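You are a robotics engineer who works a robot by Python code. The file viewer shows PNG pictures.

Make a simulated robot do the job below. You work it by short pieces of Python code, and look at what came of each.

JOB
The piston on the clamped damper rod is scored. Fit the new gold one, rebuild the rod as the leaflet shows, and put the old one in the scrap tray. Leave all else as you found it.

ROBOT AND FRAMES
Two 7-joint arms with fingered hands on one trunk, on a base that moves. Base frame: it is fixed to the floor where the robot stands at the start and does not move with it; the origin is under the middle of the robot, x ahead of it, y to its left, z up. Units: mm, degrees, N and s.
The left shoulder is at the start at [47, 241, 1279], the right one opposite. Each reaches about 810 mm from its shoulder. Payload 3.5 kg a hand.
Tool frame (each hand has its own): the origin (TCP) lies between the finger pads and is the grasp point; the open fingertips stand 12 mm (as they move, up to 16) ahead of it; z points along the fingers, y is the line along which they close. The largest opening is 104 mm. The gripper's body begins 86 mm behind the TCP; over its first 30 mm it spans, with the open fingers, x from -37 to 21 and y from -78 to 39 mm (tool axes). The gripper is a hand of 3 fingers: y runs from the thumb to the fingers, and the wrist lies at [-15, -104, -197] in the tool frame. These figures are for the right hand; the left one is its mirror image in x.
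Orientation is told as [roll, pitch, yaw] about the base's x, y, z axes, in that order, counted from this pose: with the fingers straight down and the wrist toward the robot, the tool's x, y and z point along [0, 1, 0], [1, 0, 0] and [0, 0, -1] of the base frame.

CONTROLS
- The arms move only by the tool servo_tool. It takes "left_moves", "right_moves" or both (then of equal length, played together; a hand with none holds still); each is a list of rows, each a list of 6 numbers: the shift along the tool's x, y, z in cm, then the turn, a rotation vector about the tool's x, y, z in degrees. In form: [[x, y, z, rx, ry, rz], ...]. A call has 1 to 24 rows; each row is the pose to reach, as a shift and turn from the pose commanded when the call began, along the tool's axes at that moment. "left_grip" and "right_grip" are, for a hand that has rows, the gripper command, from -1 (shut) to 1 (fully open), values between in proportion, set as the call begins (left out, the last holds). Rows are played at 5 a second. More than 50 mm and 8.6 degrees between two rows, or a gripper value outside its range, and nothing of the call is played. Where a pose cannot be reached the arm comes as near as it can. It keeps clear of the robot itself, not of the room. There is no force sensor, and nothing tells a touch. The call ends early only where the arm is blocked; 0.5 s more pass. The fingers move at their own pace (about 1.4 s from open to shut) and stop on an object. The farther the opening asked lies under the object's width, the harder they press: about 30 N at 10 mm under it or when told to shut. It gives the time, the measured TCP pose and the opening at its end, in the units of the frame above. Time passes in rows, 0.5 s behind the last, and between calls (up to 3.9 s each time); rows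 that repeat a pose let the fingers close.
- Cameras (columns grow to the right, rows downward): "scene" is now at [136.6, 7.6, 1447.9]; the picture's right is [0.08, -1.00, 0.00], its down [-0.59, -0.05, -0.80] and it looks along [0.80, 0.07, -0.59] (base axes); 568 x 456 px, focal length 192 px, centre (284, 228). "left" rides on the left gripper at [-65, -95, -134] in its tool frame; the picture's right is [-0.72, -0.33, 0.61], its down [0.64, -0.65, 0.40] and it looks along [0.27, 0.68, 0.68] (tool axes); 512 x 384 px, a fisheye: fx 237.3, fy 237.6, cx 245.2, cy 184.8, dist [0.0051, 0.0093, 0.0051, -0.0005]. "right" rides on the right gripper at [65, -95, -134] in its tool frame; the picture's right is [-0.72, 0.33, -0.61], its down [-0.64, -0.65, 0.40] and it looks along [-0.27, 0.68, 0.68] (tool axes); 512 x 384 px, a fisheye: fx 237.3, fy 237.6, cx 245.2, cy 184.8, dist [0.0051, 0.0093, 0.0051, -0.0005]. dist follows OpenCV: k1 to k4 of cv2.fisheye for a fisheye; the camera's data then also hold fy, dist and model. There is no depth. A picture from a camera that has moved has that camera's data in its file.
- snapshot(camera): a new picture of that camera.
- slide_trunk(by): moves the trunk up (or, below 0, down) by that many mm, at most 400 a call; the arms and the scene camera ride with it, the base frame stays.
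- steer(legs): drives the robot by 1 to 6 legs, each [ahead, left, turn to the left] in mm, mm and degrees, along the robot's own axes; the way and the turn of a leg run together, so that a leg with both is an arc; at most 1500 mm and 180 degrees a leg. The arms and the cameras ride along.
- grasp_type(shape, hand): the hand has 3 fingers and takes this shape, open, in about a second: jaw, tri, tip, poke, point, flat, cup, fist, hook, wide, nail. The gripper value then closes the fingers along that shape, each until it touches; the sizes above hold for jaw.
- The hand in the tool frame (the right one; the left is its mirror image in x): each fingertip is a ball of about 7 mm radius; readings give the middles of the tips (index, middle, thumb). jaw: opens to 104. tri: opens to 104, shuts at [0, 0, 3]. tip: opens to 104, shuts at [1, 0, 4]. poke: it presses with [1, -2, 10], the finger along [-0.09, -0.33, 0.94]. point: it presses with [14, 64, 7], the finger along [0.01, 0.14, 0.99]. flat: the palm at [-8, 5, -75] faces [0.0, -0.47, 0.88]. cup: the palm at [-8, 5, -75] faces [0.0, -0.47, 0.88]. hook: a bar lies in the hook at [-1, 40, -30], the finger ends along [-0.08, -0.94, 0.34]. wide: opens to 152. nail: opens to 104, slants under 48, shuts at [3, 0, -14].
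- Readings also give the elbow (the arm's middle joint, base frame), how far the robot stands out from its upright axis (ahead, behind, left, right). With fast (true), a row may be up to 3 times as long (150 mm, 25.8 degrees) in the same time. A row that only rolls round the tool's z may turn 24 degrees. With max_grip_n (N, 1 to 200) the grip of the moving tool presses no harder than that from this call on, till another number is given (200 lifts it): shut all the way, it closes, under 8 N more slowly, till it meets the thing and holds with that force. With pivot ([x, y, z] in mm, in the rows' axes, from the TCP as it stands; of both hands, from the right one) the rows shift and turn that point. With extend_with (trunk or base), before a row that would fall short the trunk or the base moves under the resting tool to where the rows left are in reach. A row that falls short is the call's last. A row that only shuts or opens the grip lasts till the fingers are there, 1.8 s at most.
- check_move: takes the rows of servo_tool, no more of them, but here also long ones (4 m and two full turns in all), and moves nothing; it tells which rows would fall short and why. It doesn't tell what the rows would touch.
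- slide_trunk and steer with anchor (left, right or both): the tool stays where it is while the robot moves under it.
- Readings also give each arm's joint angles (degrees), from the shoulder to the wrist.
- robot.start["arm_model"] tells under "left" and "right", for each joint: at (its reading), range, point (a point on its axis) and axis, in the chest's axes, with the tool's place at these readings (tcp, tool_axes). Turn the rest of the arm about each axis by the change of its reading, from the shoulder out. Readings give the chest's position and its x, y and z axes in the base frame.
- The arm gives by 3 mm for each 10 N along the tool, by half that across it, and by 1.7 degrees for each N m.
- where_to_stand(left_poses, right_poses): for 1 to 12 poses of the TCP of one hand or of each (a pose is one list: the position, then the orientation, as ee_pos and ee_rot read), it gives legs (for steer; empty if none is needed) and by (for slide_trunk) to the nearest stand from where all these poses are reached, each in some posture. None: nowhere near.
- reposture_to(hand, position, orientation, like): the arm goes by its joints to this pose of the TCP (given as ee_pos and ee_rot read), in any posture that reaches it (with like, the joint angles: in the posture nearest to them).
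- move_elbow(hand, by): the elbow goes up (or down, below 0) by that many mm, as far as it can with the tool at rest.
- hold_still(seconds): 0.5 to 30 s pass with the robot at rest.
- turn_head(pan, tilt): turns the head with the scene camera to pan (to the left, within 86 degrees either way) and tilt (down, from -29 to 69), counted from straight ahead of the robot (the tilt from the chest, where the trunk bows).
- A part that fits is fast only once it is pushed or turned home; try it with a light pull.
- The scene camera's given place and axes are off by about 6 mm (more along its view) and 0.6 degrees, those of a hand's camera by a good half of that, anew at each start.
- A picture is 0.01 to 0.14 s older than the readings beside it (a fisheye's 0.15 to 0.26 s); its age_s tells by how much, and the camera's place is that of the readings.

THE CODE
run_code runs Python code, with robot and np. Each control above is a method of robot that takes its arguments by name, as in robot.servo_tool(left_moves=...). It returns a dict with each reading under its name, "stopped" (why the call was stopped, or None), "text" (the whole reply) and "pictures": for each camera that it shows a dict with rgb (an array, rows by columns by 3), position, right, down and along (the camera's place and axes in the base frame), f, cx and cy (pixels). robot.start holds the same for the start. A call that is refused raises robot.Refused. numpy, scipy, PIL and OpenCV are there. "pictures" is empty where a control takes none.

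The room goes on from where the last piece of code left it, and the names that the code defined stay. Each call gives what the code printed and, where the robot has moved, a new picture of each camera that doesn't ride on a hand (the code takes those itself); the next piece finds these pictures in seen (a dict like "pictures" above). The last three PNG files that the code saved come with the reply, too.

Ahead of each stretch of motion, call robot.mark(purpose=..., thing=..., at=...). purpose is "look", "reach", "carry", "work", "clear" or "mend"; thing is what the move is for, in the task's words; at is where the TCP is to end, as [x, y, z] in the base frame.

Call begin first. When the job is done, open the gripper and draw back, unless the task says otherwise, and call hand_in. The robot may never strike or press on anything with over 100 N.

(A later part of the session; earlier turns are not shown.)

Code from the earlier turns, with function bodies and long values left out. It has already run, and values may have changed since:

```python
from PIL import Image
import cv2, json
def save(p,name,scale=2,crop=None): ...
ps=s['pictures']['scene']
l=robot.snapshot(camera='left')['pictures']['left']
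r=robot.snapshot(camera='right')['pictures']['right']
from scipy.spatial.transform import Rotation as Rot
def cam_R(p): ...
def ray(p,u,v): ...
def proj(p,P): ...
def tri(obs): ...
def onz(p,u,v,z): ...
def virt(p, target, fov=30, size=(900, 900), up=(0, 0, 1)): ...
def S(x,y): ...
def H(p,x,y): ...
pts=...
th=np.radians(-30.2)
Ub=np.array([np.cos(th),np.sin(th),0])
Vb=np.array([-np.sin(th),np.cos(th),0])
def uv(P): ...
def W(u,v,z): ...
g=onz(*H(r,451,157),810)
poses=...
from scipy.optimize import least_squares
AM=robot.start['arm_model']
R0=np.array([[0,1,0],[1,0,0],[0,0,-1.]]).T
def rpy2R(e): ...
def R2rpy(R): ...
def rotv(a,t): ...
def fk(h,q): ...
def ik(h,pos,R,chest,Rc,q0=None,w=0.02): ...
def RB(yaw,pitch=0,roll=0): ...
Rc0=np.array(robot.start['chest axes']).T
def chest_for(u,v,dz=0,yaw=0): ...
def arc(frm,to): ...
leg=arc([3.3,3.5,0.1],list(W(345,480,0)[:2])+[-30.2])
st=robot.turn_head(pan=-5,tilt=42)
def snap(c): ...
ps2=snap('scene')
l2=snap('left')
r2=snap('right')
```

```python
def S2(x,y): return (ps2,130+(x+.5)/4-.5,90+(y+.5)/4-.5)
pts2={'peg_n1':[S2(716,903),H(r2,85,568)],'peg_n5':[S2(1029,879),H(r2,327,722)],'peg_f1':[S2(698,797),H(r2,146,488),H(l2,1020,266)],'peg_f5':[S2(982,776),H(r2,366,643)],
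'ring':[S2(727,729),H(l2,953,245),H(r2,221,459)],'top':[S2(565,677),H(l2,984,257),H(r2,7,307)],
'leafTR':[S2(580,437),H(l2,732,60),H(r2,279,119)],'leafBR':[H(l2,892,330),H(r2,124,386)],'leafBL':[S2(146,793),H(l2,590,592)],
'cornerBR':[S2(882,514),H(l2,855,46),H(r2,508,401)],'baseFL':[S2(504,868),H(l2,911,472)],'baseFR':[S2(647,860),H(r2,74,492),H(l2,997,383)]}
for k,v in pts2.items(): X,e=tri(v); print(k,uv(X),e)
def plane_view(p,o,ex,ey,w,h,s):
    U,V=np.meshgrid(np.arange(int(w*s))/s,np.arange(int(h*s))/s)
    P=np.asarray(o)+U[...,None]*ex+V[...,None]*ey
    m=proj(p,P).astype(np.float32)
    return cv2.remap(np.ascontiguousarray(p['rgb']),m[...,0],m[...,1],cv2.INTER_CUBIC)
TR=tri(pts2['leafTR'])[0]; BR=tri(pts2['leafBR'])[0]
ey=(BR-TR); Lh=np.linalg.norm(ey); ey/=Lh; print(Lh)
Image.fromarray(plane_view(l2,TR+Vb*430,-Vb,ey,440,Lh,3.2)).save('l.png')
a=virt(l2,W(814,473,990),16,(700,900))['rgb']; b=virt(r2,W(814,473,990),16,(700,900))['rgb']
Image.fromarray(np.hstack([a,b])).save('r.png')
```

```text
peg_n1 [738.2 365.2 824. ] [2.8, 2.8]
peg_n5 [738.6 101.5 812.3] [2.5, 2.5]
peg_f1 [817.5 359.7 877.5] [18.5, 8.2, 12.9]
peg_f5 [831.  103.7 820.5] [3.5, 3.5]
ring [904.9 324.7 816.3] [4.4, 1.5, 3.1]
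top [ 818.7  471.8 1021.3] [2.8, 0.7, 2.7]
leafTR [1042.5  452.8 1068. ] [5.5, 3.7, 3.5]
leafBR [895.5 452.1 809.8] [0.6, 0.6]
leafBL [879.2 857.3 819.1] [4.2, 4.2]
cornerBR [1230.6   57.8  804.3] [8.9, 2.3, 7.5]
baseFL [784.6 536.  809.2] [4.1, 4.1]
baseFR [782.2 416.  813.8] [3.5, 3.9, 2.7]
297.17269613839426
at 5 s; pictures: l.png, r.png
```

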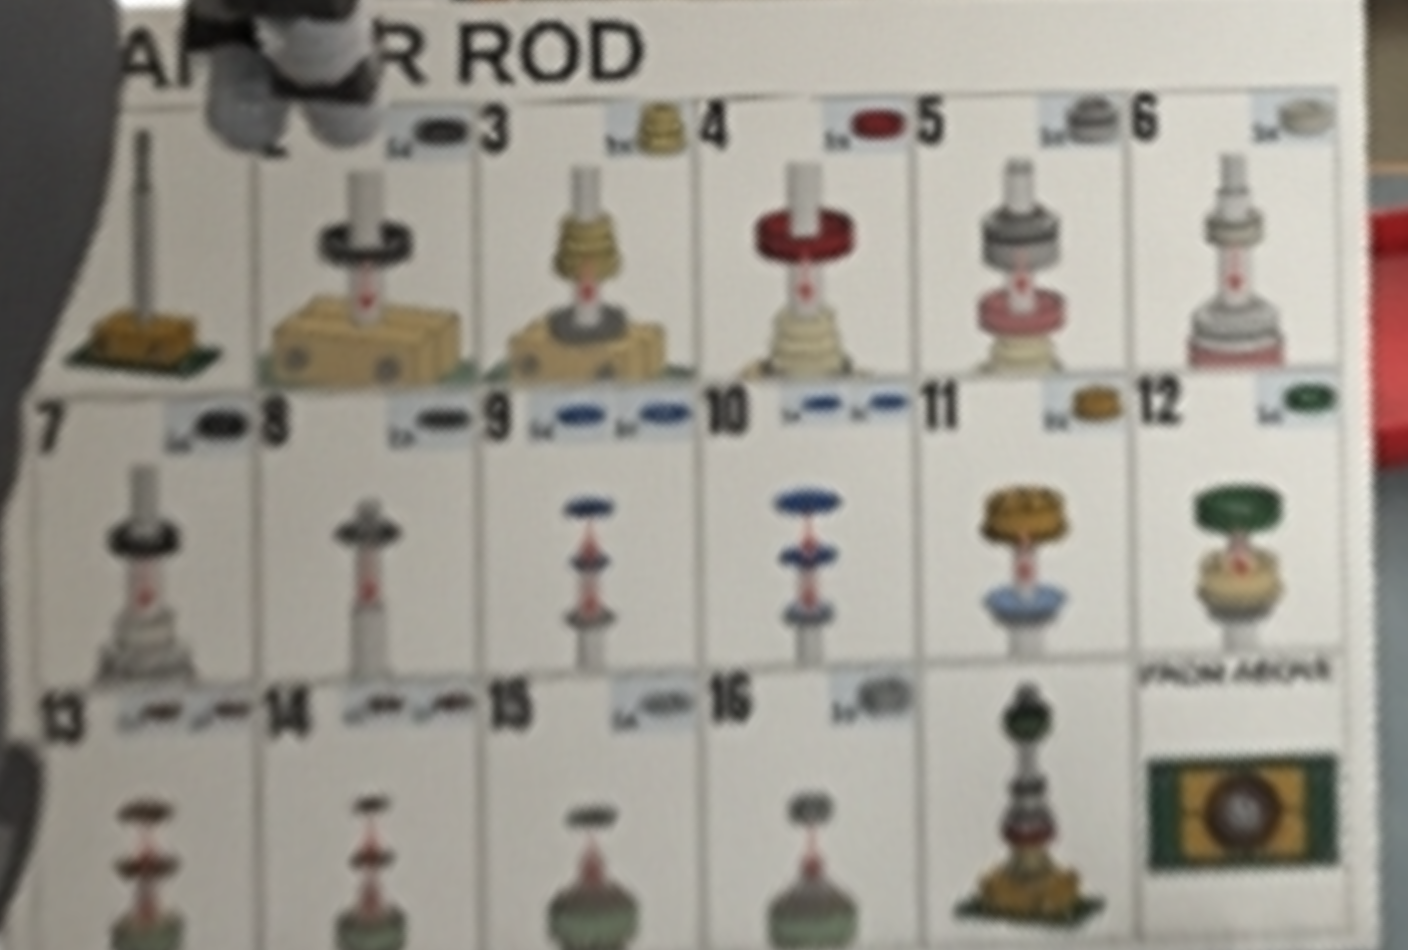

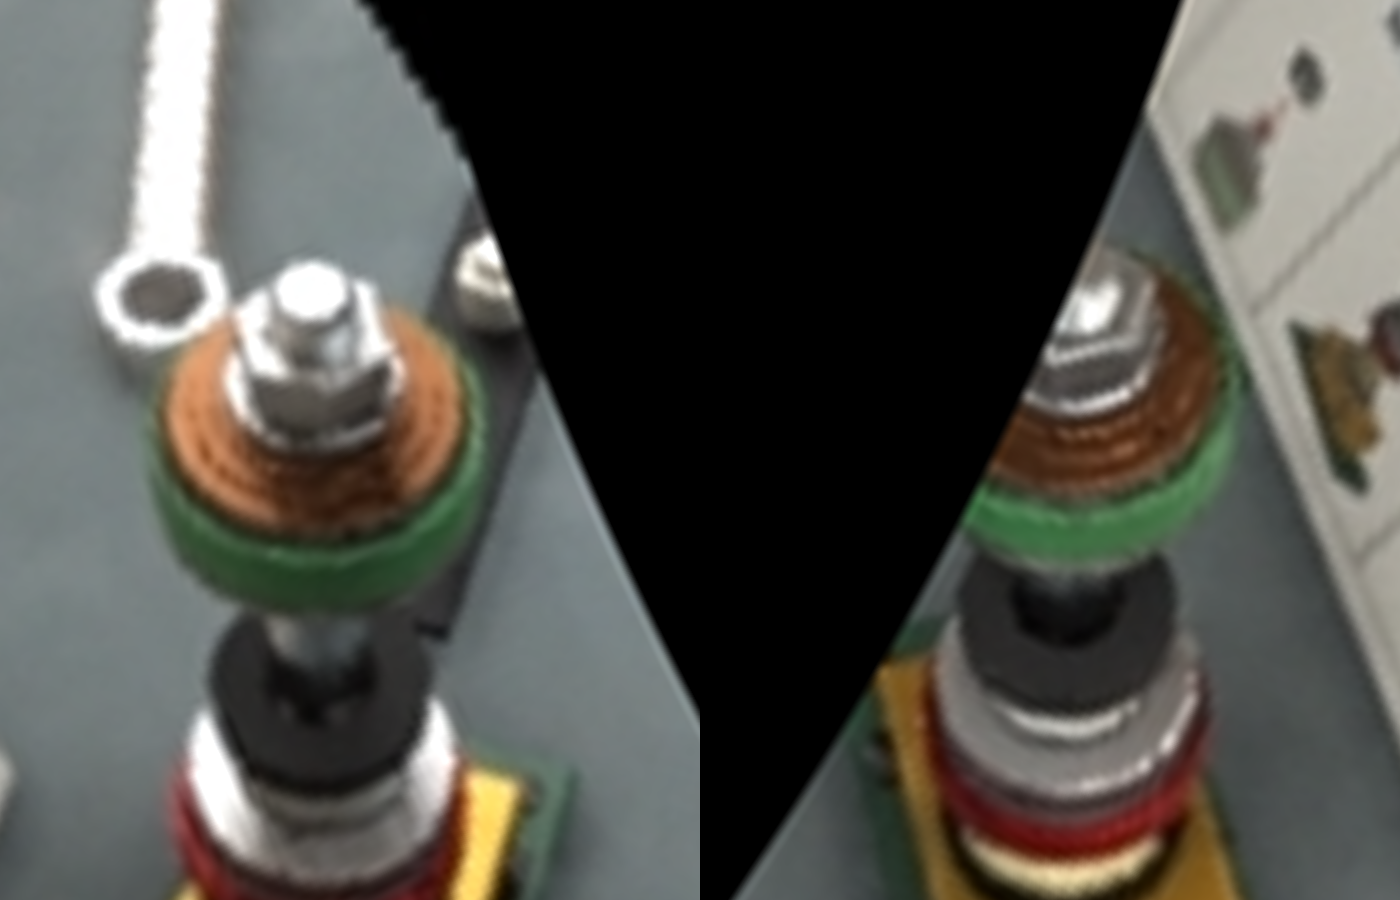

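```python
ST=st
def chest(): return np.array(ST['chest position']),np.array(ST['chest axes']).T
def pose(h,s=None):
    s=s or ST; return np.array(s[h+'_ee_pos'],float),rpy2R(s[h+'_ee_rot'])
for h,p in (('left',l2),('right',r2)):
    P,R=pose(h); print(h,R.T@(p['position']-P),(R.T@cam_R(p)).T.round(4).tolist())
P,R=pose('left'); CL=R.T@(l2['position']-P); RL=R.T@cam_R(l2)
rod=W(818,472,1003)
c,Rc=chest()
handpts=np.array([[0,-60,2,10],[0,59,3,18],[0,-50,-40,18],[0,55,-40,22],[0,-40,-90,30],[0,20,-90,30],[5,-30,-130,45],[10,-70,-165,45],[15,-104,-197,55],[-65,-95,-134,28]],float)
def clear_left(P,R,J):
    X=handpts[:,:3]@R.T+P; rad=handpts[:,3]
    fa=np.array([J[5]+(J[3]-J[5])*t for t in np.linspace(0,1,6)]); X=np.vstack([X,fa]); rad=np.r_[rad,[60]*6]
    q=np.array([uv(x) for x in X]); rr=np.hypot(q[:,0]-818,q[:,1]-472)
    keep=np.where(q[:,2]+rad>1100,165,85)
    c1=(rr-rad-keep).min(); c2=(q[:,2]-rad-812).min()
    c3=((885+(q[:,2]-810)*0.57-q[:,0])*0.87-rad)[q[:,2]-rad<1075].min()
    return c1,c2,c3
rng=np.random.default_rng(0); res=[]
for it in range(6000):
    az=rng.uniform(80,125); el=rng.uniform(6,14); D=rng.uniform(120,170)
    dirw=np.cos(np.radians(el))*(np.cos(np.radians(az))*Ub+np.sin(np.radians(az))*Vb)+np.array([0,0,np.sin(np.radians(el))])
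    C=rod+dirw*D
    R=RB(rng.uniform(-130,20),rng.uniform(-90,20),rng.uniform(-60,60))
    P=C-R@CL
    cam=dict(l2); M=R@RL; cam.update(position=C,right=M[:,0],down=M[:,1],along=M[:,2])
    px=proj(cam,np.array([rod,rod+[0,0,50],rod-[0,0,25]]))
    if not((px[:,0]>270).all() and (px[:,0]<470).all() and (px[:,1]>25).all() and (px[:,1]<290).all() and (np.hypot(px[:,0]-245,px[:,1]-185)<235).all()): continue
    J=np.tile(P+R@[15,-104,-197],(7,1))
    if min(clear_left(P,R,J))<5: continue
    q,e,J=ik('left',P,R,c,Rc)
    if e>1: continue
    cl=clear_left(P,R,J)
    if min(cl)<5: continue
    res.append((D,az,el,uv(P),R2rpy(R)+[0,0,30.2],px[0],np.array(cl),q))
res.sort(key=lambda x:x[0])
for x in res[:14]: print(*[np.round(y,0) for y in x])
```

```text
left [ -64.2  -94.8 -134.8] [[-0.7202, -0.3249, 0.6129], [0.6398, -0.6527, 0.4057], [0.2682, 0.6843, 0.678]]
right [  63.7  -95.8 -134.9] [[-0.7207, 0.3239, -0.6129], [-0.6385, -0.6545, 0.405], [-0.27, 0.6832, 0.6785]]
124.0 123.0 14.0 [920. 564. 975.] [-37. -38.   7.] [465. 173.] [  6. 115.   9.] [ 13.   8. -16.  97.  23. -22.  17.]
129.0 111.0 9.0 [ 931.  518. 1000.] [-20. -50. -29.] [419. 152.] [  7. 130.  27.] [ 45.  33. -61.  84.  27.   7.  36.]
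162.0 122.0 8.0 [899. 558. 988.] [-20. -45. -22.] [397. 140.] [ 14. 122.  43.] [ 26.  33. -40.  98.  40. -10.  13.]
163.0 107.0 7.0 [916. 540. 971.] [-33. -40. -24.] [408. 143.] [  8. 109.  16.] [ 25.  -4.   8.  79.  69. -59. -50.]
166.0 85.0 13.0 [925. 494. 984.] [-25. -39. -57.] [389. 153.] [  6. 122.  29.] [ 50.  -4.   9.  43.  71. -80. -71.]
169.0 117.0 6.0 [914. 582. 999.] [-47. -48.   5.] [459. 190.] [ 24. 131.  36.] [ 21.  30. -35.  92.  32.   5.  32.]
at 5 s; pictures: none, as the robot has not moved
```

```python
res=[]
for it in range(90000):
    az=rng.uniform(100,135); el=rng.uniform(6,12); D=rng.uniform(115,160)
    dirw=np.cos(np.radians(el))*(np.cos(np.radians(az))*Ub+np.sin(np.radians(az))*Vb)+np.array([0,0,np.sin(np.radians(el))])
    C=rod+dirw*D
    R=RB(rng.uniform(-90,30),rng.uniform(-100,0),rng.uniform(-90,40))
    P=C-R@CL
    cam=dict(l2); M=R@RL; cam.update(position=C,right=M[:,0],down=M[:,1],along=M[:,2])
    px=proj(cam,np.array([rod,rod+[0,0,45],rod-[0,0,25]]))
    if not((px[:,0]>270).all() and (px[:,0]<480).all() and (px[:,1]>20).all() and (px[:,1]<290).all() and (np.hypot(px[:,0]-245,px[:,1]-185)<240).all()): continue
    J=np.tile(P+R@[15,-104,-197],(7,1))
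    cl=clear_left(P,R,J)
    if cl[0]<8 or cl[2]<22: continue
    q,e,J=ik('left',P,R,c,Rc)
    if e>1: continue
    cl=clear_left(P,R,J)
    if cl[0]<8 or min(cl[1:])<22: continue
    res.append((D,az,el,uv(P),R2rpy(R)+[0,0,30.2],px[0],np.array(cl),q,uv(J[3])))
    if len(res)>150: break
res.sort(key=lambda x:x[0])
for x in res[:24]: print(*[np.round(y,0) for y in x])
```

```text
124.0 123.0 10.0 [924. 546. 994.] [-25. -47. -10.] [435. 155.] [  8. 127.  24.] [ 21.  19. -28.  95.  29. -13.  13.] [ 497.  800. 1010.]
127.0 124.0 11.0 [ 922.  563. 1001.] [-37. -48.   6.] [464. 185.] [ 11. 120.  30.] [ 14.  12. -20.  97.  24. -10.  15.] [467. 768. 992.]
131.0 132.0 8.0 [ 908.  569. 1003.] [-34. -52.   7.] [446. 174.] [ 11. 112.  47.] [  9.   9. -16. 101.  18.  -9.  13.] [442. 750. 984.]
132.0 122.0 9.0 [ 923.  560. 1007.] [-51. -49.  14.] [465. 218.] [  8. 128.  34.] [ 17.  17. -25.  92.  29.   1.  23.] [ 477.  790. 1000.]
134.0 126.0 9.0 [913. 567. 991.] [-19. -47.  -9.] [433. 130.] [ 19. 124.  32.] [ 15.  15. -21. 101.  19. -19.  12.] [468. 783. 996.]
134.0 131.0 7.0 [896. 586. 960.] [-40. -37.  18.] [463. 150.] [  9. 101.  23.] [  4.  -0.  -9. 103.  13. -21.  19.] [418. 708. 978.]
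135.0 114.0 9.0 [ 932.  541. 1002.] [-42. -49.  -4.] [453. 192.] [  8. 134.  23.] [ 31.  29. -44.  86.  31.   6.  34.] [ 533.  840. 1045.]
136.0 123.0 7.0 [918. 554. 996.] [-27. -50.  -9.] [433. 153.] [ 12. 127.  33.] [ 20.  22. -30.  95.  29.  -8.  16.] [ 491.  815. 1013.]
137.0 111.0 8.0 [ 936.  540. 1006.] [-39. -51.  -8.] [457. 184.] [ 14. 136.  23.] [ 35.  30. -49.  84.  28.   9.  37.] [ 544.  846. 1056.]
137.0 132.0 7.0 [894. 572. 961.] [-25. -38.  -1.] [415. 113.] [ 10. 100.  24.] [ 10.  11. -18. 104.  14. -27.  18.] [445. 761. 986.]
138.0 134.0 12.0 [ 898.  586. 1006.] [-40. -48.  18.] [464. 197.] [ 14. 106.  54.] [  4.   1. -10. 105.  13. -13.  13.] [416. 711. 978.]
138.0 129.0 8.0 [901. 585. 972.] [-46. -38.  20.] [469. 180.] [  9. 107.  26.] [  5.   2. -10. 101.  20. -16.  17.] [424. 720. 979.]
139.0 126.0 7.0 [ 912.  571. 1000.] [-44. -49.  12.] [458. 190.] [ 12. 118.  40.] [ 12.  14. -20.  97.  26.  -4.  17.] [454. 775. 990.]
139.0 114.0 8.0 [ 931.  550. 1002.] [-36. -50.  -7.] [456. 174.] [ 16. 132.  24.] [ 30.  29. -42.  88.  31.   3.  29.] [ 526.  842. 1042.]
139.0 121.0 10.0 [915. 556. 984.] [-25. -44. -11.] [427. 142.] [ 12. 119.  23.] [ 21.  22. -28.  96.  35. -16.  10.] [ 494.  814. 1014.]
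139.0 115.0 7.0 [ 928.  546. 1009.] [-43. -52.  -2.] [451. 195.] [ 10. 135.  33.] [ 29.  28. -43.  86.  28.   9.  34.] [ 525.  839. 1040.]
141.0 119.0 6.0 [920. 558. 992.] [-16. -48. -20.] [424. 122.] [ 24. 124.  29.] [ 24.  27. -34.  95.  31. -10.  12.] [ 507.  834. 1028.]
142.0 127.0 9.0 [907. 586. 987.] [-45. -43.  17.] [472. 187.] [ 16. 110.  32.] [  7.   7. -13. 100.  23. -12.  16.] [435. 744. 982.]
142.0 131.0 7.0 [897. 600. 980.] [-22. -44.   4.] [456. 111.] [ 27. 108.  37.] [  6.   6. -12. 107.   4. -24.  18.] [426. 738. 980.]
142.0 124.0 10.0 [911. 568. 986.] [-37. -43.   3.] [447. 170.] [ 10. 122.  27.] [ 14.  17. -21.  98.  31. -14.  15.] [467. 790. 997.]
143.0 134.0 7.0 [891. 599. 987.] [-12. -46.  -3.] [435.  97.] [ 10. 109.  47.] [  6.   8. -15. 110.  -4. -26.  20.] [425. 746. 981.]
143.0 125.0 8.0 [911. 578. 990.] [-38. -46.   7.] [459. 167.] [ 18. 118.  33.] [ 11.  14. -18.  99.  25. -11.  15.] [453. 776. 990.]
143.0 127.0 9.0 [908. 580. 997.] [-35. -48.   6.] [458. 169.] [ 20. 115.  40.] [ 10.  12. -17. 101.  22. -13.  14.] [447. 768. 987.]
144.0 118.0 7.0 [921. 565. 986.] [-14. -46. -21.] [424. 107.] [ 10. 120.  23.] [ 23.  26. -32.  96.  32. -15.   9.] [ 504.  830. 1025.]
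at 5 s; pictures: none, as the robot has not moved
```

```python
def top_view(p,u0,u1,v0,v1,z,s,grid=20):
    im=plane_view(p,W(u1,v1,z),-Vb,-Ub,v1-v0,u1-u0,s).copy()
    if grid:
        for u in np.arange(np.ceil(u0/grid)*grid,u1,grid):
            y=int(round((u1-u)*s)); cv2.line(im,(0,y),(12,y),(255,255,0),1); cv2.putText(im,'%d'%u,(14,y+4),0,0.4,(255,255,0),1)
            for v in np.arange(np.ceil(v0/grid)*grid,v1,grid): cv2.circle(im,(int(round((v1-v)*s)),y),1,(0,255,255),-1)
        for v in np.arange(np.ceil(v0/grid)*grid,v1,grid):
            x=int(round((v1-v)*s)); cv2.line(im,(x,0),(x,12),(255,255,0),1); cv2.putText(im,'%d'%v,(x-12,24),0,0.4,(255,255,0),1)
    return im
Image.fromarray(top_view(r2,700,1000,60,400,816,4)).save('r.png')
Image.fromarray(top_view(ps2,700,1000,60,400,816,3)).save('a.png')
```

```text
at 5 s; pictures: r.png, a.png
```

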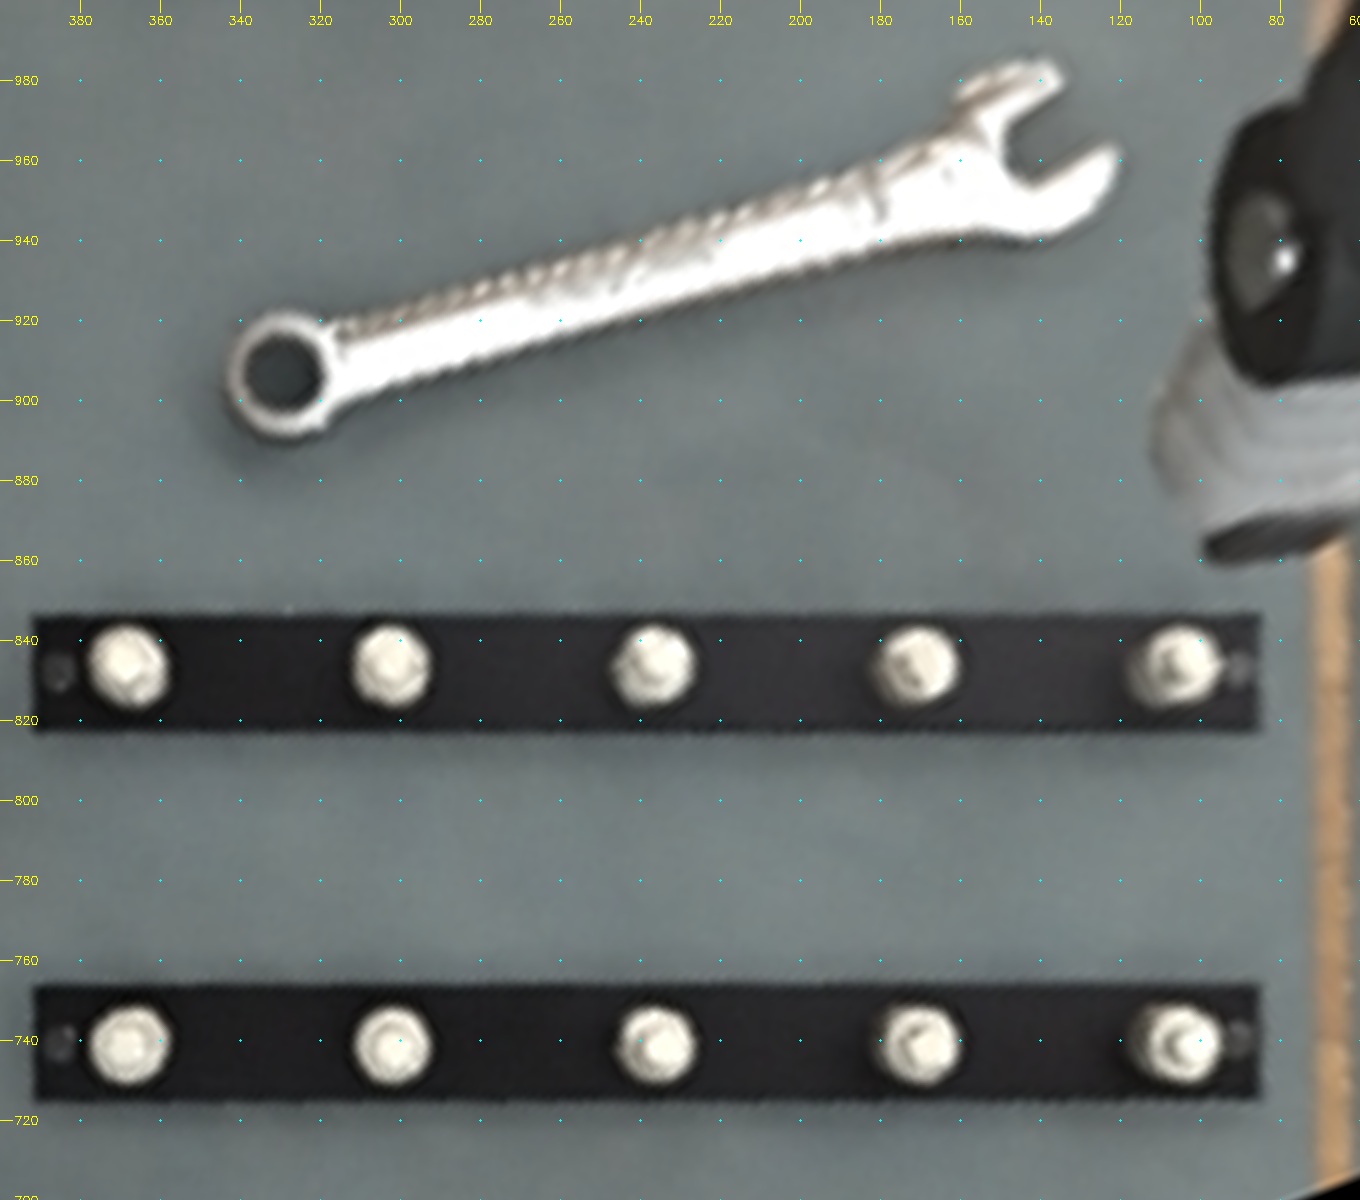

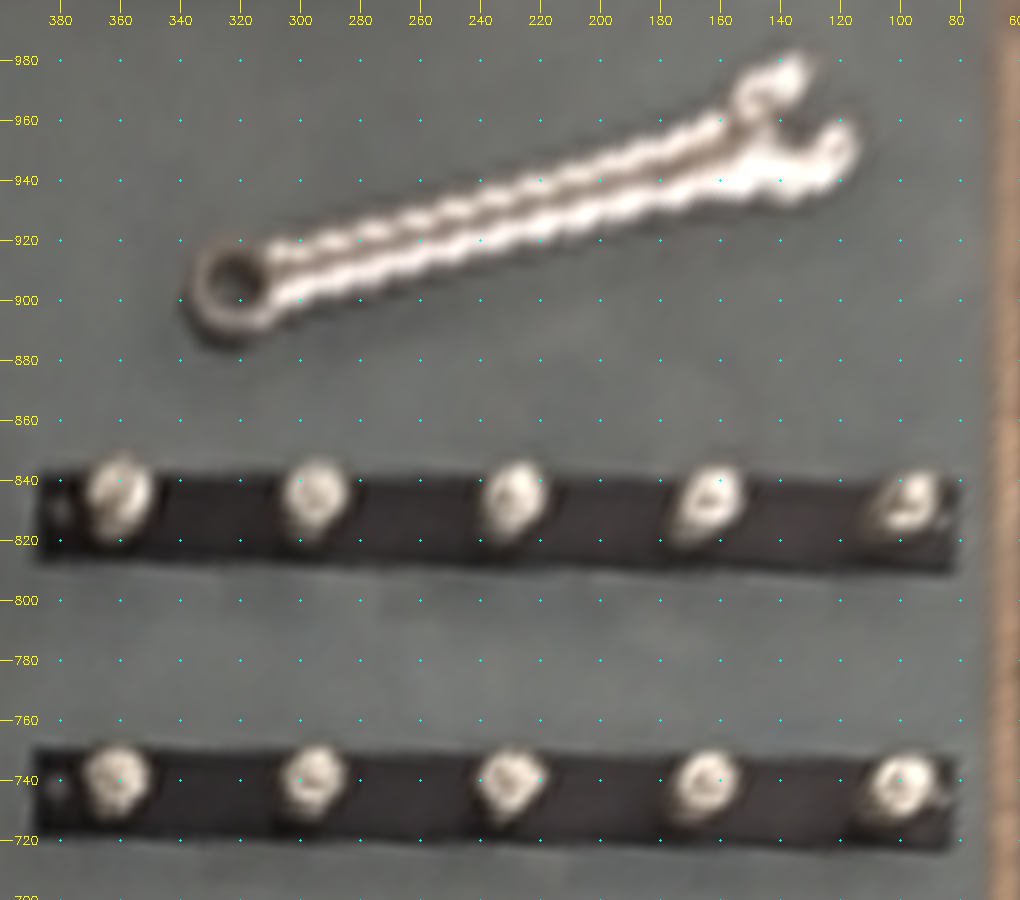

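```python
from scipy.spatial.transform import Slerp
CMD={h:pose(h) for h in('left','right')}
LOG=[]
def rel(h,P,R):
    P0,R0_=CMD[h]; return [float(x) for x in np.r_[R0_.T@(P-P0)/10,Rot.from_matrix(R0_.T@R).as_rotvec(degrees=True)]]
def ang(Ra,Rb): return np.degrees(np.linalg.norm(Rot.from_matrix(Ra.T@Rb).as_rotvec()))
def dense(h,wps,blend=0):
    pts_=[CMD[h]]+list(wps); Ps=[];Qs=[]
    for (Pa,Ra),(Pb,Rb) in zip(pts_[:-1],pts_[1:]):
        n=int(max(np.linalg.norm(Pb-Pa)/0.5,ang(Ra,Rb)/0.1,2)); t=np.arange(n)/n
        Ps.append(Pa+t[:,None]*(Pb-Pa)); Qs.append(Slerp([0,1],Rot.from_matrix([Ra,Rb]))(t).as_quat())
    Ps=np.vstack(Ps+[pts_[-1][0]]); Qs=np.vstack(Qs+[Rot.from_matrix(pts_[-1][1]).as_quat()])
    if blend:
        k=int(blend/0.5); n=len(Ps); cs=np.vstack([np.zeros(3),np.cumsum(Ps,0)]); i=np.arange(n); kk=np.minimum(k,np.minimum(i,n-1-i))
        Ps=(cs[i+kk+1]-cs[i-kk])/(2*kk+1)[:,None]
    return Ps,Rot.from_quat(Qs)
def plan(h,wps,v=40,w=7,n=None,blend=0,ease=0.6):
    Ps,Rs=dense(h,wps,blend)
    ds=np.maximum(np.linalg.norm(np.diff(Ps,axis=0),axis=1)/v,np.degrees((Rs[:-1].inv()*Rs[1:]).magnitude())/w)
    s=np.r_[0,np.cumsum(ds)]
    if n is None: n=max(1,int(np.ceil(s[-1]*(1+ease*0.5))))
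    t=np.arange(1,n+1)/n; e=(1-ease)*t+ease*(3*t*t-2*t**3)
    idx=np.clip(np.searchsorted(s,e*s[-1]-1e-9),0,len(Ps)-1); idx[-1]=len(Ps)-1
    return [(Ps[i],Rs[int(i)].as_matrix()) for i in idx]
def gv(wd): return float(np.clip(wd/52-1,-1,1))
def show(s=None,hs=('left','right')):
    s=s or ST
    for h in hs:
        P,R=pose(h,s); Pc,Rc_=CMD[h]
        print(h,'uvz',uv(P),'rpy',R2rpy(R)+[0,0,30.2],'err',uv(P-Pc),'%.1fdeg'%ang(R,Rc_),'w',s[h+'_gripper_width'],'q',np.round(s[h+'_joint angles']).astype(int).tolist())
    print('t',s['clock'],'stopped',s['stopped'],'chest',uv(s['chest position']))
def play(right=None,left=None,check=True,**kw):
    global ST
    tr={h:list(p) for h,p in(('right',right),('left',left)) if p is not None}
    n=max(len(p) for p in tr.values())
    for h in tr: tr[h]+= [tr[h][-1]]*(n-len(tr[h]))
    for a in range(0,n,24):
        args={h+'_moves':[rel(h,*x) for x in p[a:a+24]] for h,p in tr.items()}
        ST=robot.servo_tool(**args,**kw); LOG.append(ST)
        for h,p in tr.items(): CMD[h]=p[min(a+24,n)-1]
        if ST['stopped']: print('STOPPED',ST['stopped']); print(ST['text']); break
    return ST
def chk(right=None,left=None):
    args={h+'_moves':[rel(h,*x) for x in p[:24]] for h,p in(('right',right),('left',left)) if p is not None}
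    print(robot.check_move(**args)['text'])
def mark(p,t,P): robot.mark(purpose=p,thing=t,at=[float(x) for x in P])
Lobs=(W(908,575,998),RB(3,-49,-32))
cam=dict(l2); M=Lobs[1]@RL; cam.update(position=Lobs[0]+Lobs[1]@CL,right=M[:,0],down=M[:,1],along=M[:,2]); print(uv(cam['position']),proj(cam,rod))
q,e,J=ik('left',*Lobs,*chest()); print(e,clear_left(*Lobs,J))
pl=plan('left',[Lobs]); pr=plan('right',[(W(937.8,208.5,890),RB(14.5))],n=len(pl))
print(len(pl),[np.round(clear_left(P,R,np.tile(P+R@[15,-104,-197],(7,1)))[0]) for P,R in pl[3:]])
chk(pr,pl)
```

```text
[ 733.2  582.9 1023.8] [449.7 163. ]
0.02448137523555099 (np.float64(17.677475385846577), np.float64(117.13645031064061), np.float64(41.10292413088425))
11 [np.float64(-3.0), np.float64(-9.0), np.float64(-16.0), np.float64(-24.0), np.float64(-33.0), np.float64(-27.0), np.float64(-35.0), np.float64(18.0)]
every row is in reach
left fingertips at the last pose, as now bent (base frame): [[1104.0, 17.0, 1041.0], [1117.0, 25.0, 1036.0], [1040.0, 56.0, 952.0]]
right fingertips at the last pose, as now bent (base frame): [[972.0, -302.0, 887.0], [968.0, -319.0, 886.0], [857.0, -276.0, 888.0]]
at 5 s; pictures: scene
```

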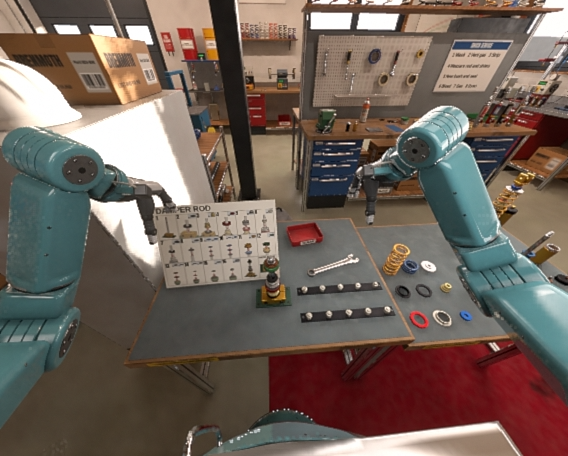

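```python
mark('reach','spanner',W(937.8,208.5,890))
play(right=pr,left=pl,right_grip=gv(50)); show()
PIC={}
def shots(tag,cams=('left','right')):
    for c_ in cams:
        p=snap(c_); p['st']=ST; PIC[tag+c_[0]]=p
    return [PIC[tag+c_[0]] for c_ in cams]
l3,r3=shots('3')
save(l3,'l.png');save(r3,'r.png')
save(virt(l3,rod,30,(1000,1000)),'a.png',1)
print(ST['right_fingertips'])
```

```text
left uvz [907.2 574.2 996.3] rpy [-31.6 -49.    3.1] err [-0.8 -0.8 -1.7] 0.5deg w 103.7 q [11, 15, -20, 101, 12, -12, 25]
right uvz [936.3 206.6 888.8] rpy [ 0.3  0.1 14.4] err [-1.5 -1.9 -1.2] 0.3deg w 49.4 q [42, 31, -34, 76, 40, -59, 6]
t 7.4 stopped None chest [ 370.   472.3 1281.2]
[[5.6, 32.3, 3.8], [-10.7, 32.4, 3.5], [0.4, -33.1, 2.5]]
at 7 s; pictures: scene, l.png, r.png, a.png
```

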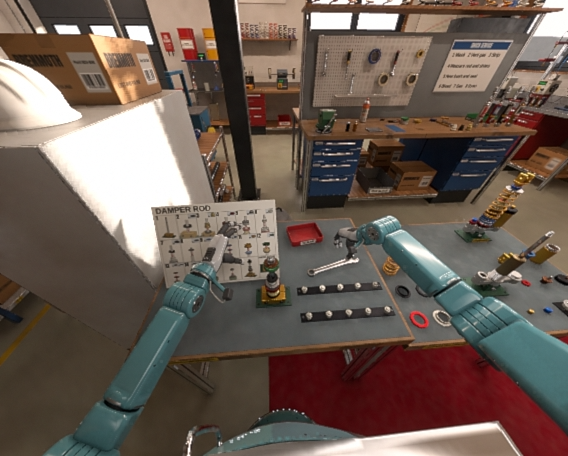

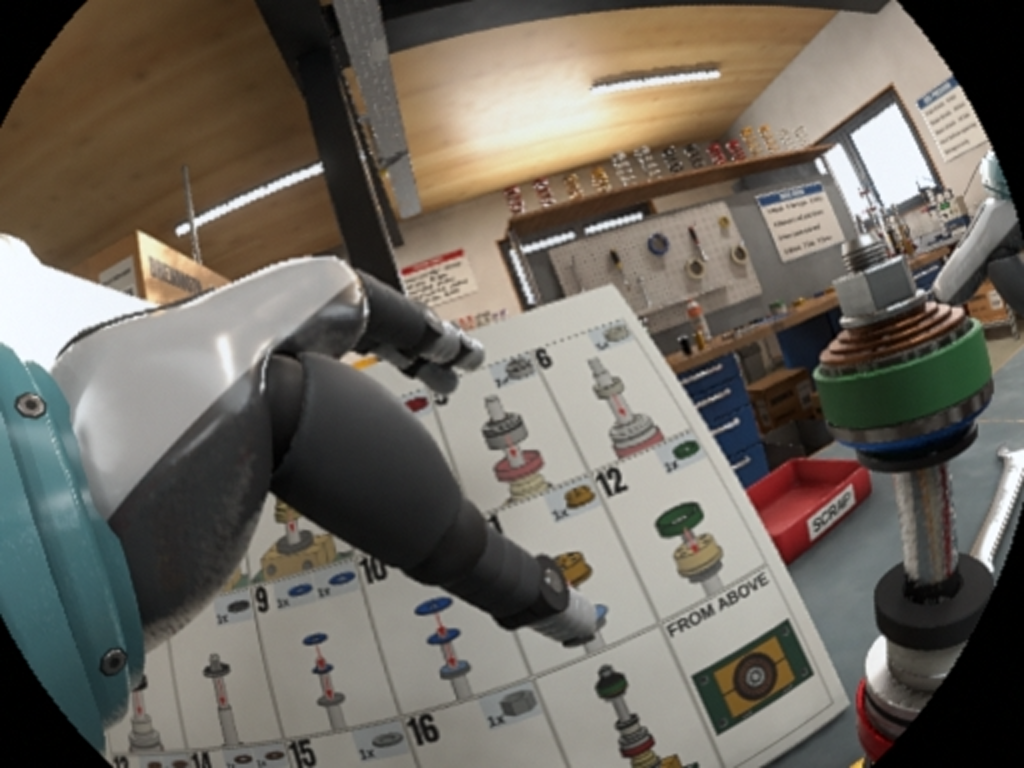

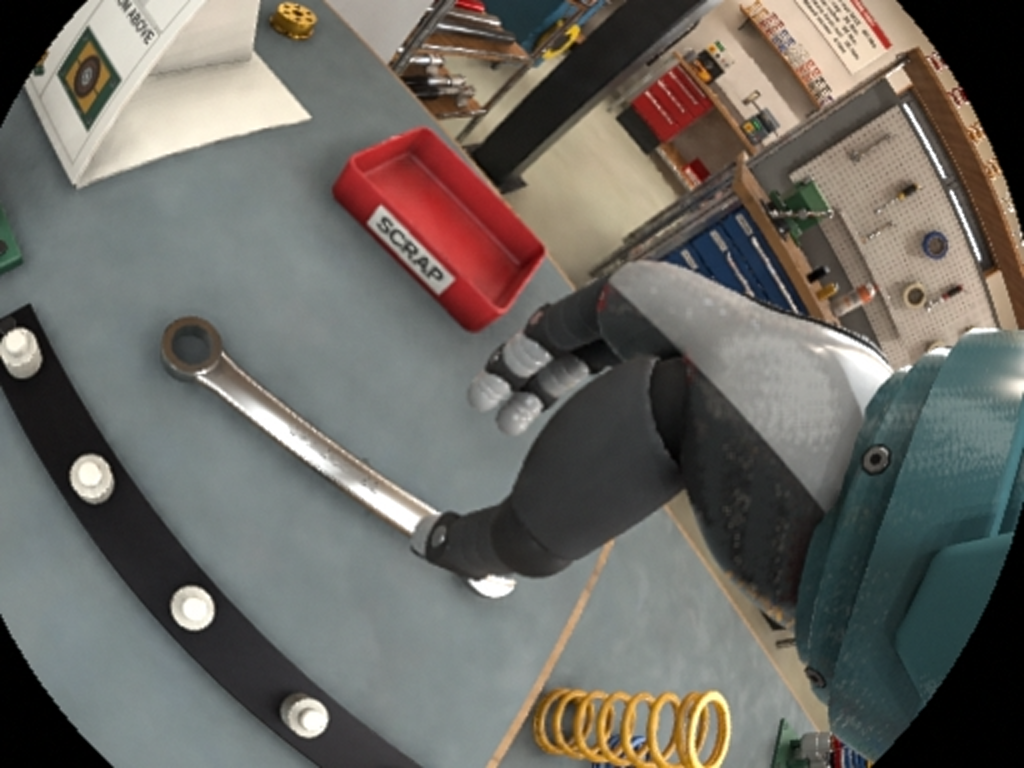

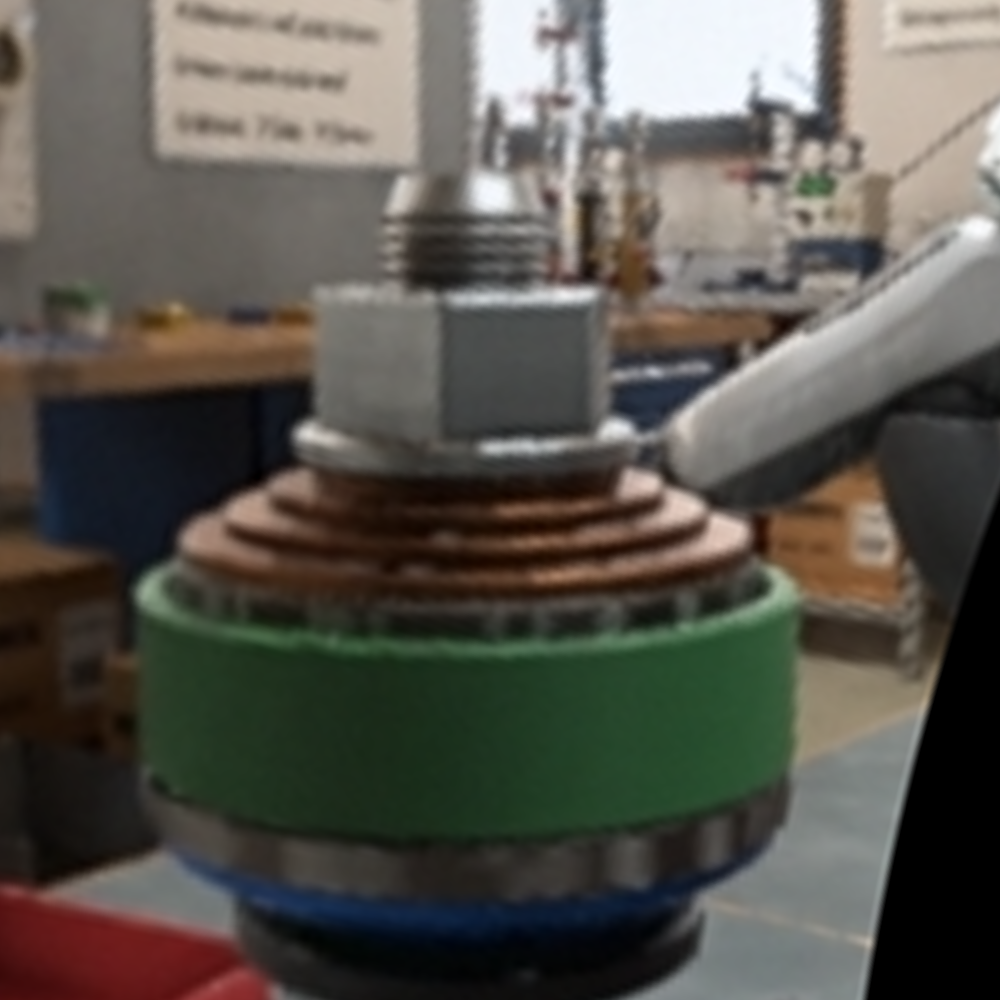

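```python
g3=onz(*H(r3,293,17),818); print('gold',uv(g3), tri([H(r3,305,22),H(r,455,157)]))
a=virt(r3,W(906,328,812),14,(700,700))['rgb']; b=virt(r3,g3,9,(700,700))['rgb']
Image.fromarray(np.hstack([a,b])).save('a.png')
a=virt(r3,W(832,368,815),14,(700,700))['rgb']; b=virt(r3,W(832,170,815),14,(700,700))['rgb']
Image.fromarray(np.hstack([a,b])).save('l.png')
Image.fromarray(top_view(r3,800,1000,130,400,812,5)).save('r.png')
```

```text
gold [1136.   587.6  818. ] (array([1241.4,  -87.5,  837.8]), [1.1, 1.1])
at 7 s; pictures: a.png, l.png, r.png
```

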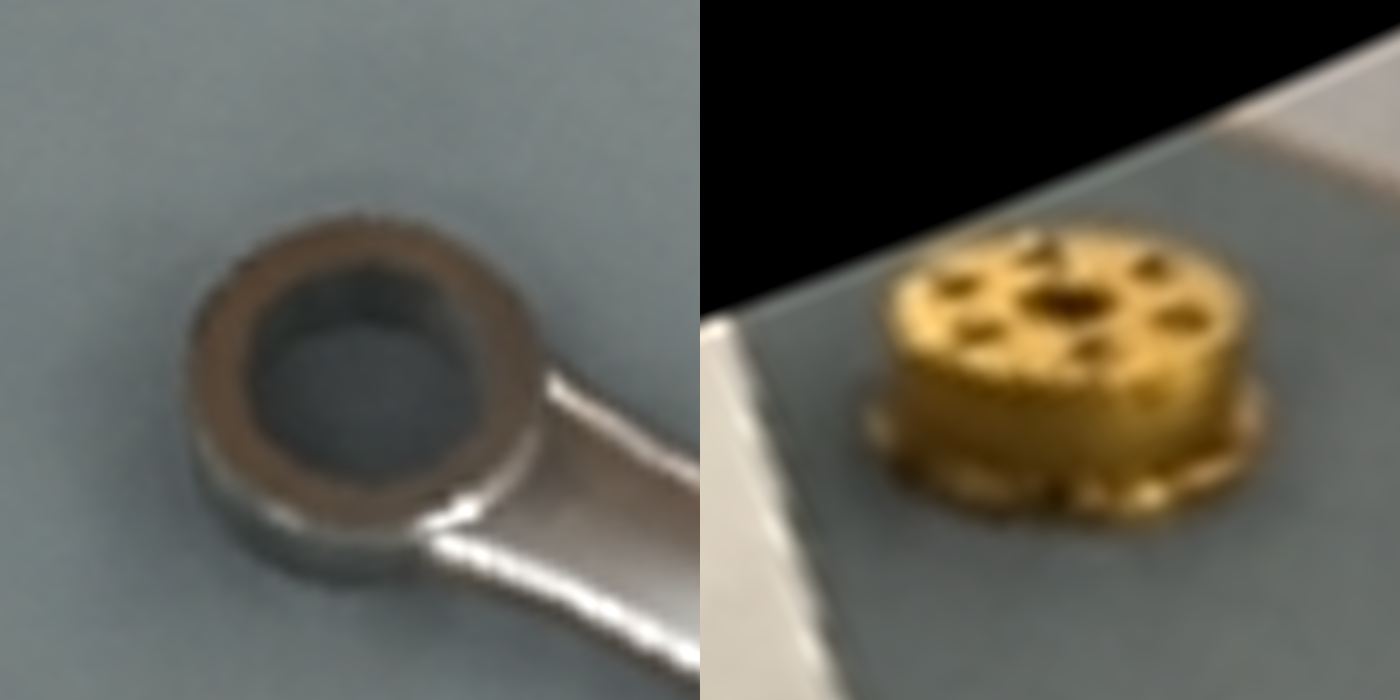

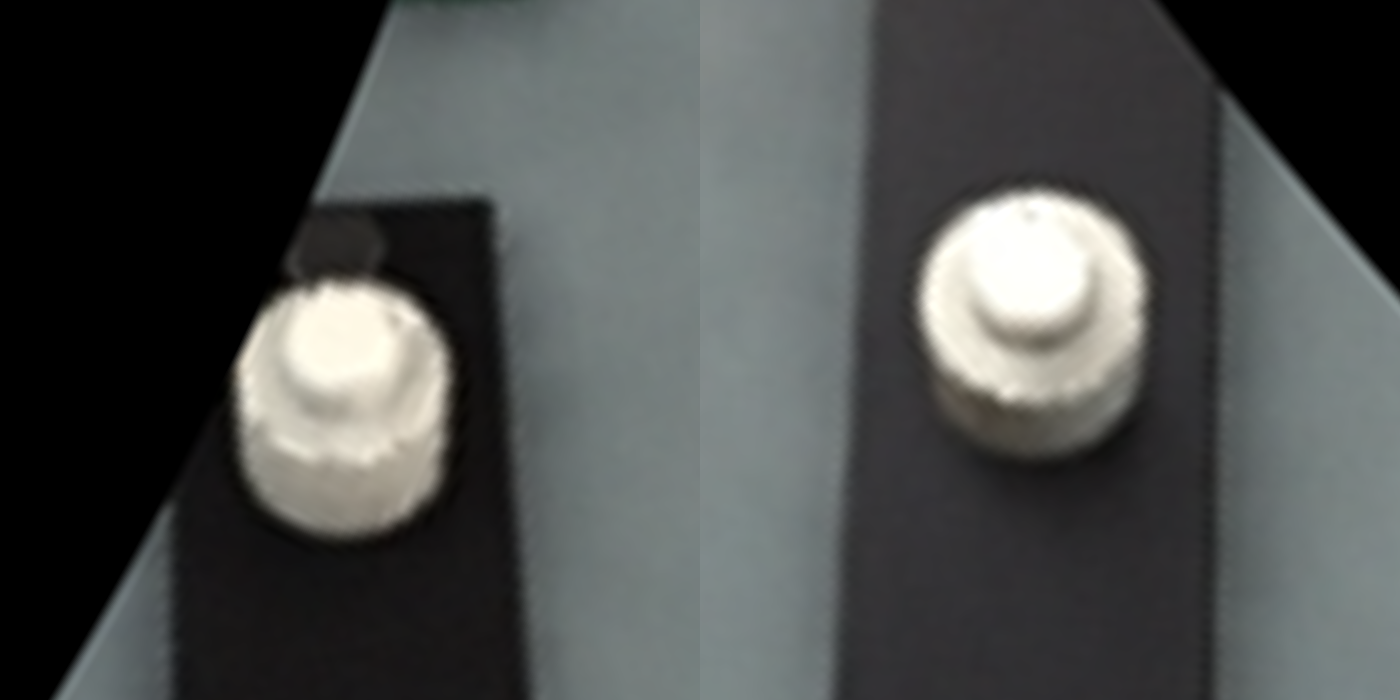

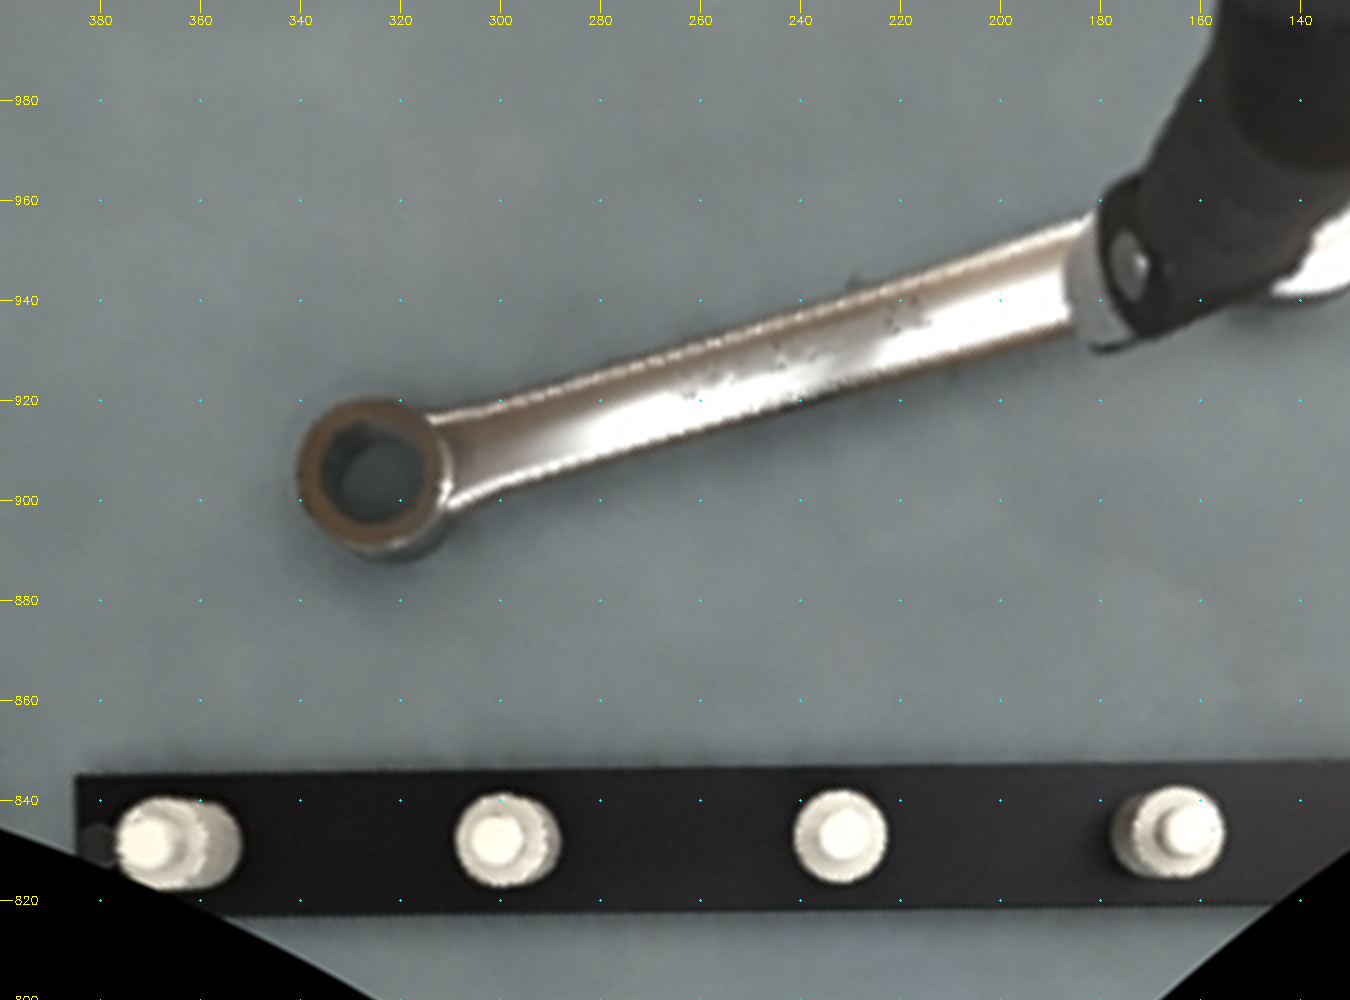

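```python
ps3=snap('scene')
for nm,p,s_,h in (('1r',r,robot.start,'right'),('1l',l,robot.start,'left'),('2r',r2,st,'right'),('2l',l2,st,'left')): p['st']=s_; PIC[nm]=p
ps['st']=robot.start; ps2['st']=st; PIC['1s']=ps; PIC['2s']=ps2
for k,p in PIC.items():
    if k[-1]!='s':
        h='right' if k[-1]=='r' else 'left'; P,R=pose(h,p['st']); print(k,np.round(R.T@(p['position']-P),2),np.round(Rot.from_matrix(R.T@cam_R(p)).as_rotvec(degrees=True),2).tolist())
sift=cv2.SIFT_create(contrastThreshold=0.02)
def handmask(k):
    m=np.zeros((384,512),np.uint8); cv2.circle(m,(245,185),272,255,-1); m[:4]=0;m[-4:]=0;m[:,:4]=0;m[:,-4:]=0
    poly=np.array([(512,155),(440,165),(320,122),(240,165),(228,205),(245,235),(185,280),(185,322),(300,300),(345,255),(395,330),(420,384),(512,384)])
    if k=='l': poly=np.array([(0,110),(90,140),(170,120),(250,170),(225,210),(305,300),(300,330),(200,300),(135,270),(70,350),(50,384),(0,384)])
    cv2.fillPoly(m,[poly.astype(np.int32)],0); return m
def feats(key):
    p=PIC[key]; out=[];des=[]
    m=handmask(key[-1]) if key[-1]!='s' else np.full(p['rgb'].shape[:2],255,np.uint8)
    views=[]
    for az in range(-120,121,40):
        for el in (-45,-5):
            d=np.cos(np.radians(el))*(np.cos(np.radians(az))*Ub+np.sin(np.radians(az))*Vb)+[0,0,np.sin(np.radians(el))]
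            if d@p['along']>0.35: views.append(virt(p,p['position']+d*1000,60,(520,520)))
    for vw in views:
        kp,de=sift.detectAndCompute(cv2.cvtColor(vw['rgb'],cv2.COLOR_RGB2GRAY),None)
        for k_,d_ in zip(kp,de if de is not None else []):
            if abs(k_.pt[0]-260)>175 or abs(k_.pt[1]-260)>200 or k_.size>14: continue
            o,dr=ray(vw,k_.pt[0]-.25,k_.pt[1]-.25); px=proj(p,o+dr*100); i,j=int(px[1]+.5),int(px[0]+.5)
            if 0<=i<m.shape[0] and 0<=j<m.shape[1] and m[i,j]: out.append(px);des.append(d_)
    for (o,ex,ey_,w_,h_) in ((W(1240,860,806),-Vb,-Ub,1200,600),(TR+Vb*420+[0,0,10],-Vb,ey,430,310)):
        s_=1.2; im=plane_view(p,o,ex,ey_,w_,h_,s_); kp,de=sift.detectAndCompute(cv2.cvtColor(im,cv2.COLOR_RGB2GRAY),None)
        for k_,d_ in zip(kp,de if de is not None else []):
            if k_.size>16: continue
            px=proj(p,o+ex*(k_.pt[0]-.25)/s_+ey_*(k_.pt[1]-.25)/s_); i,j=int(px[1]+.5),int(px[0]+.5)
            if 0<=i<m.shape[0] and 0<=j<m.shape[1] and m[i,j]: out.append(px);des.append(d_)
    p['kp']=np.array(out);p['des']=np.array(des,np.float32)
def rays(p,px): return np.array([ray(p,*x)[1] for x in px])
MATCH={}
def match(a,b):
    A,B=PIC[a],PIC[b]
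    mm=cv2.BFMatcher().knnMatch(A['des'],B['des'],k=3); o=[]; used=set()
    for m_ in mm:
        sec=[x for x in m_[1:] if np.linalg.norm(B['kp'][x.trainIdx]-B['kp'][m_[0].trainIdx])>3]
        if sec and m_[0].distance>0.75*sec[0].distance: continue
        pa,pb=A['kp'][m_[0].queryIdx],B['kp'][m_[0].trainIdx]; key=tuple(np.round(pa/2))
        if key in used: continue
        X,e=tri([(A,*pa),(B,*pb)])
        if np.linalg.norm(proj(A,X)-pa)<4 and np.linalg.norm(proj(B,X)-pb)<4 and np.linalg.norm(X-A['position'])<12000: o.append(np.r_[pa,pb]); used.add(key)
    MATCH[a,b]=np.array(o); return len(o)
for k in PIC: feats(k)
ks=list(PIC)
for i,a in enumerate(ks):
    print(a,[(b,match(a,b)) for b in ks[i+1:]])
```

```text
3l [ -63.9  -94.2 -135.3] [-38.75, -48.0, -134.44]
3r [  65.2  -94.9 -136.3] [-38.86, 47.9, 134.22]
1r [  65.1  -96.8 -134.5] [-38.98, 47.8, 134.53]
1l [ -64.3  -94.7 -133.5] [-38.79, -47.86, -134.44]
2r [  63.6  -95.8 -134.9] [-38.9, 47.94, 134.55]
2l [ -64.2  -94.8 -134.8] [-38.83, -48.03, -134.43]
3l [('3r', 68), ('1r', 64), ('1l', 36), ('2r', 193), ('2l', 183), ('1s', 25), ('2s', 57)]
3r [('1r', 71), ('1l', 5), ('2r', 115), ('2l', 18), ('1s', 35), ('2s', 40)]
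1r [('1l', 202), ('2r', 131), ('2l', 140), ('1s', 256), ('2s', 187)]
1l [('2r', 96), ('2l', 127), ('1s', 241), ('2s', 202)]
2r [('2l', 398), ('1s', 89), ('2s', 260)]
2l [('1s', 81), ('2s', 294)]
1s [('2s', 189)]
2s []
at 7 s; pictures: none, as the robot has not moved
```

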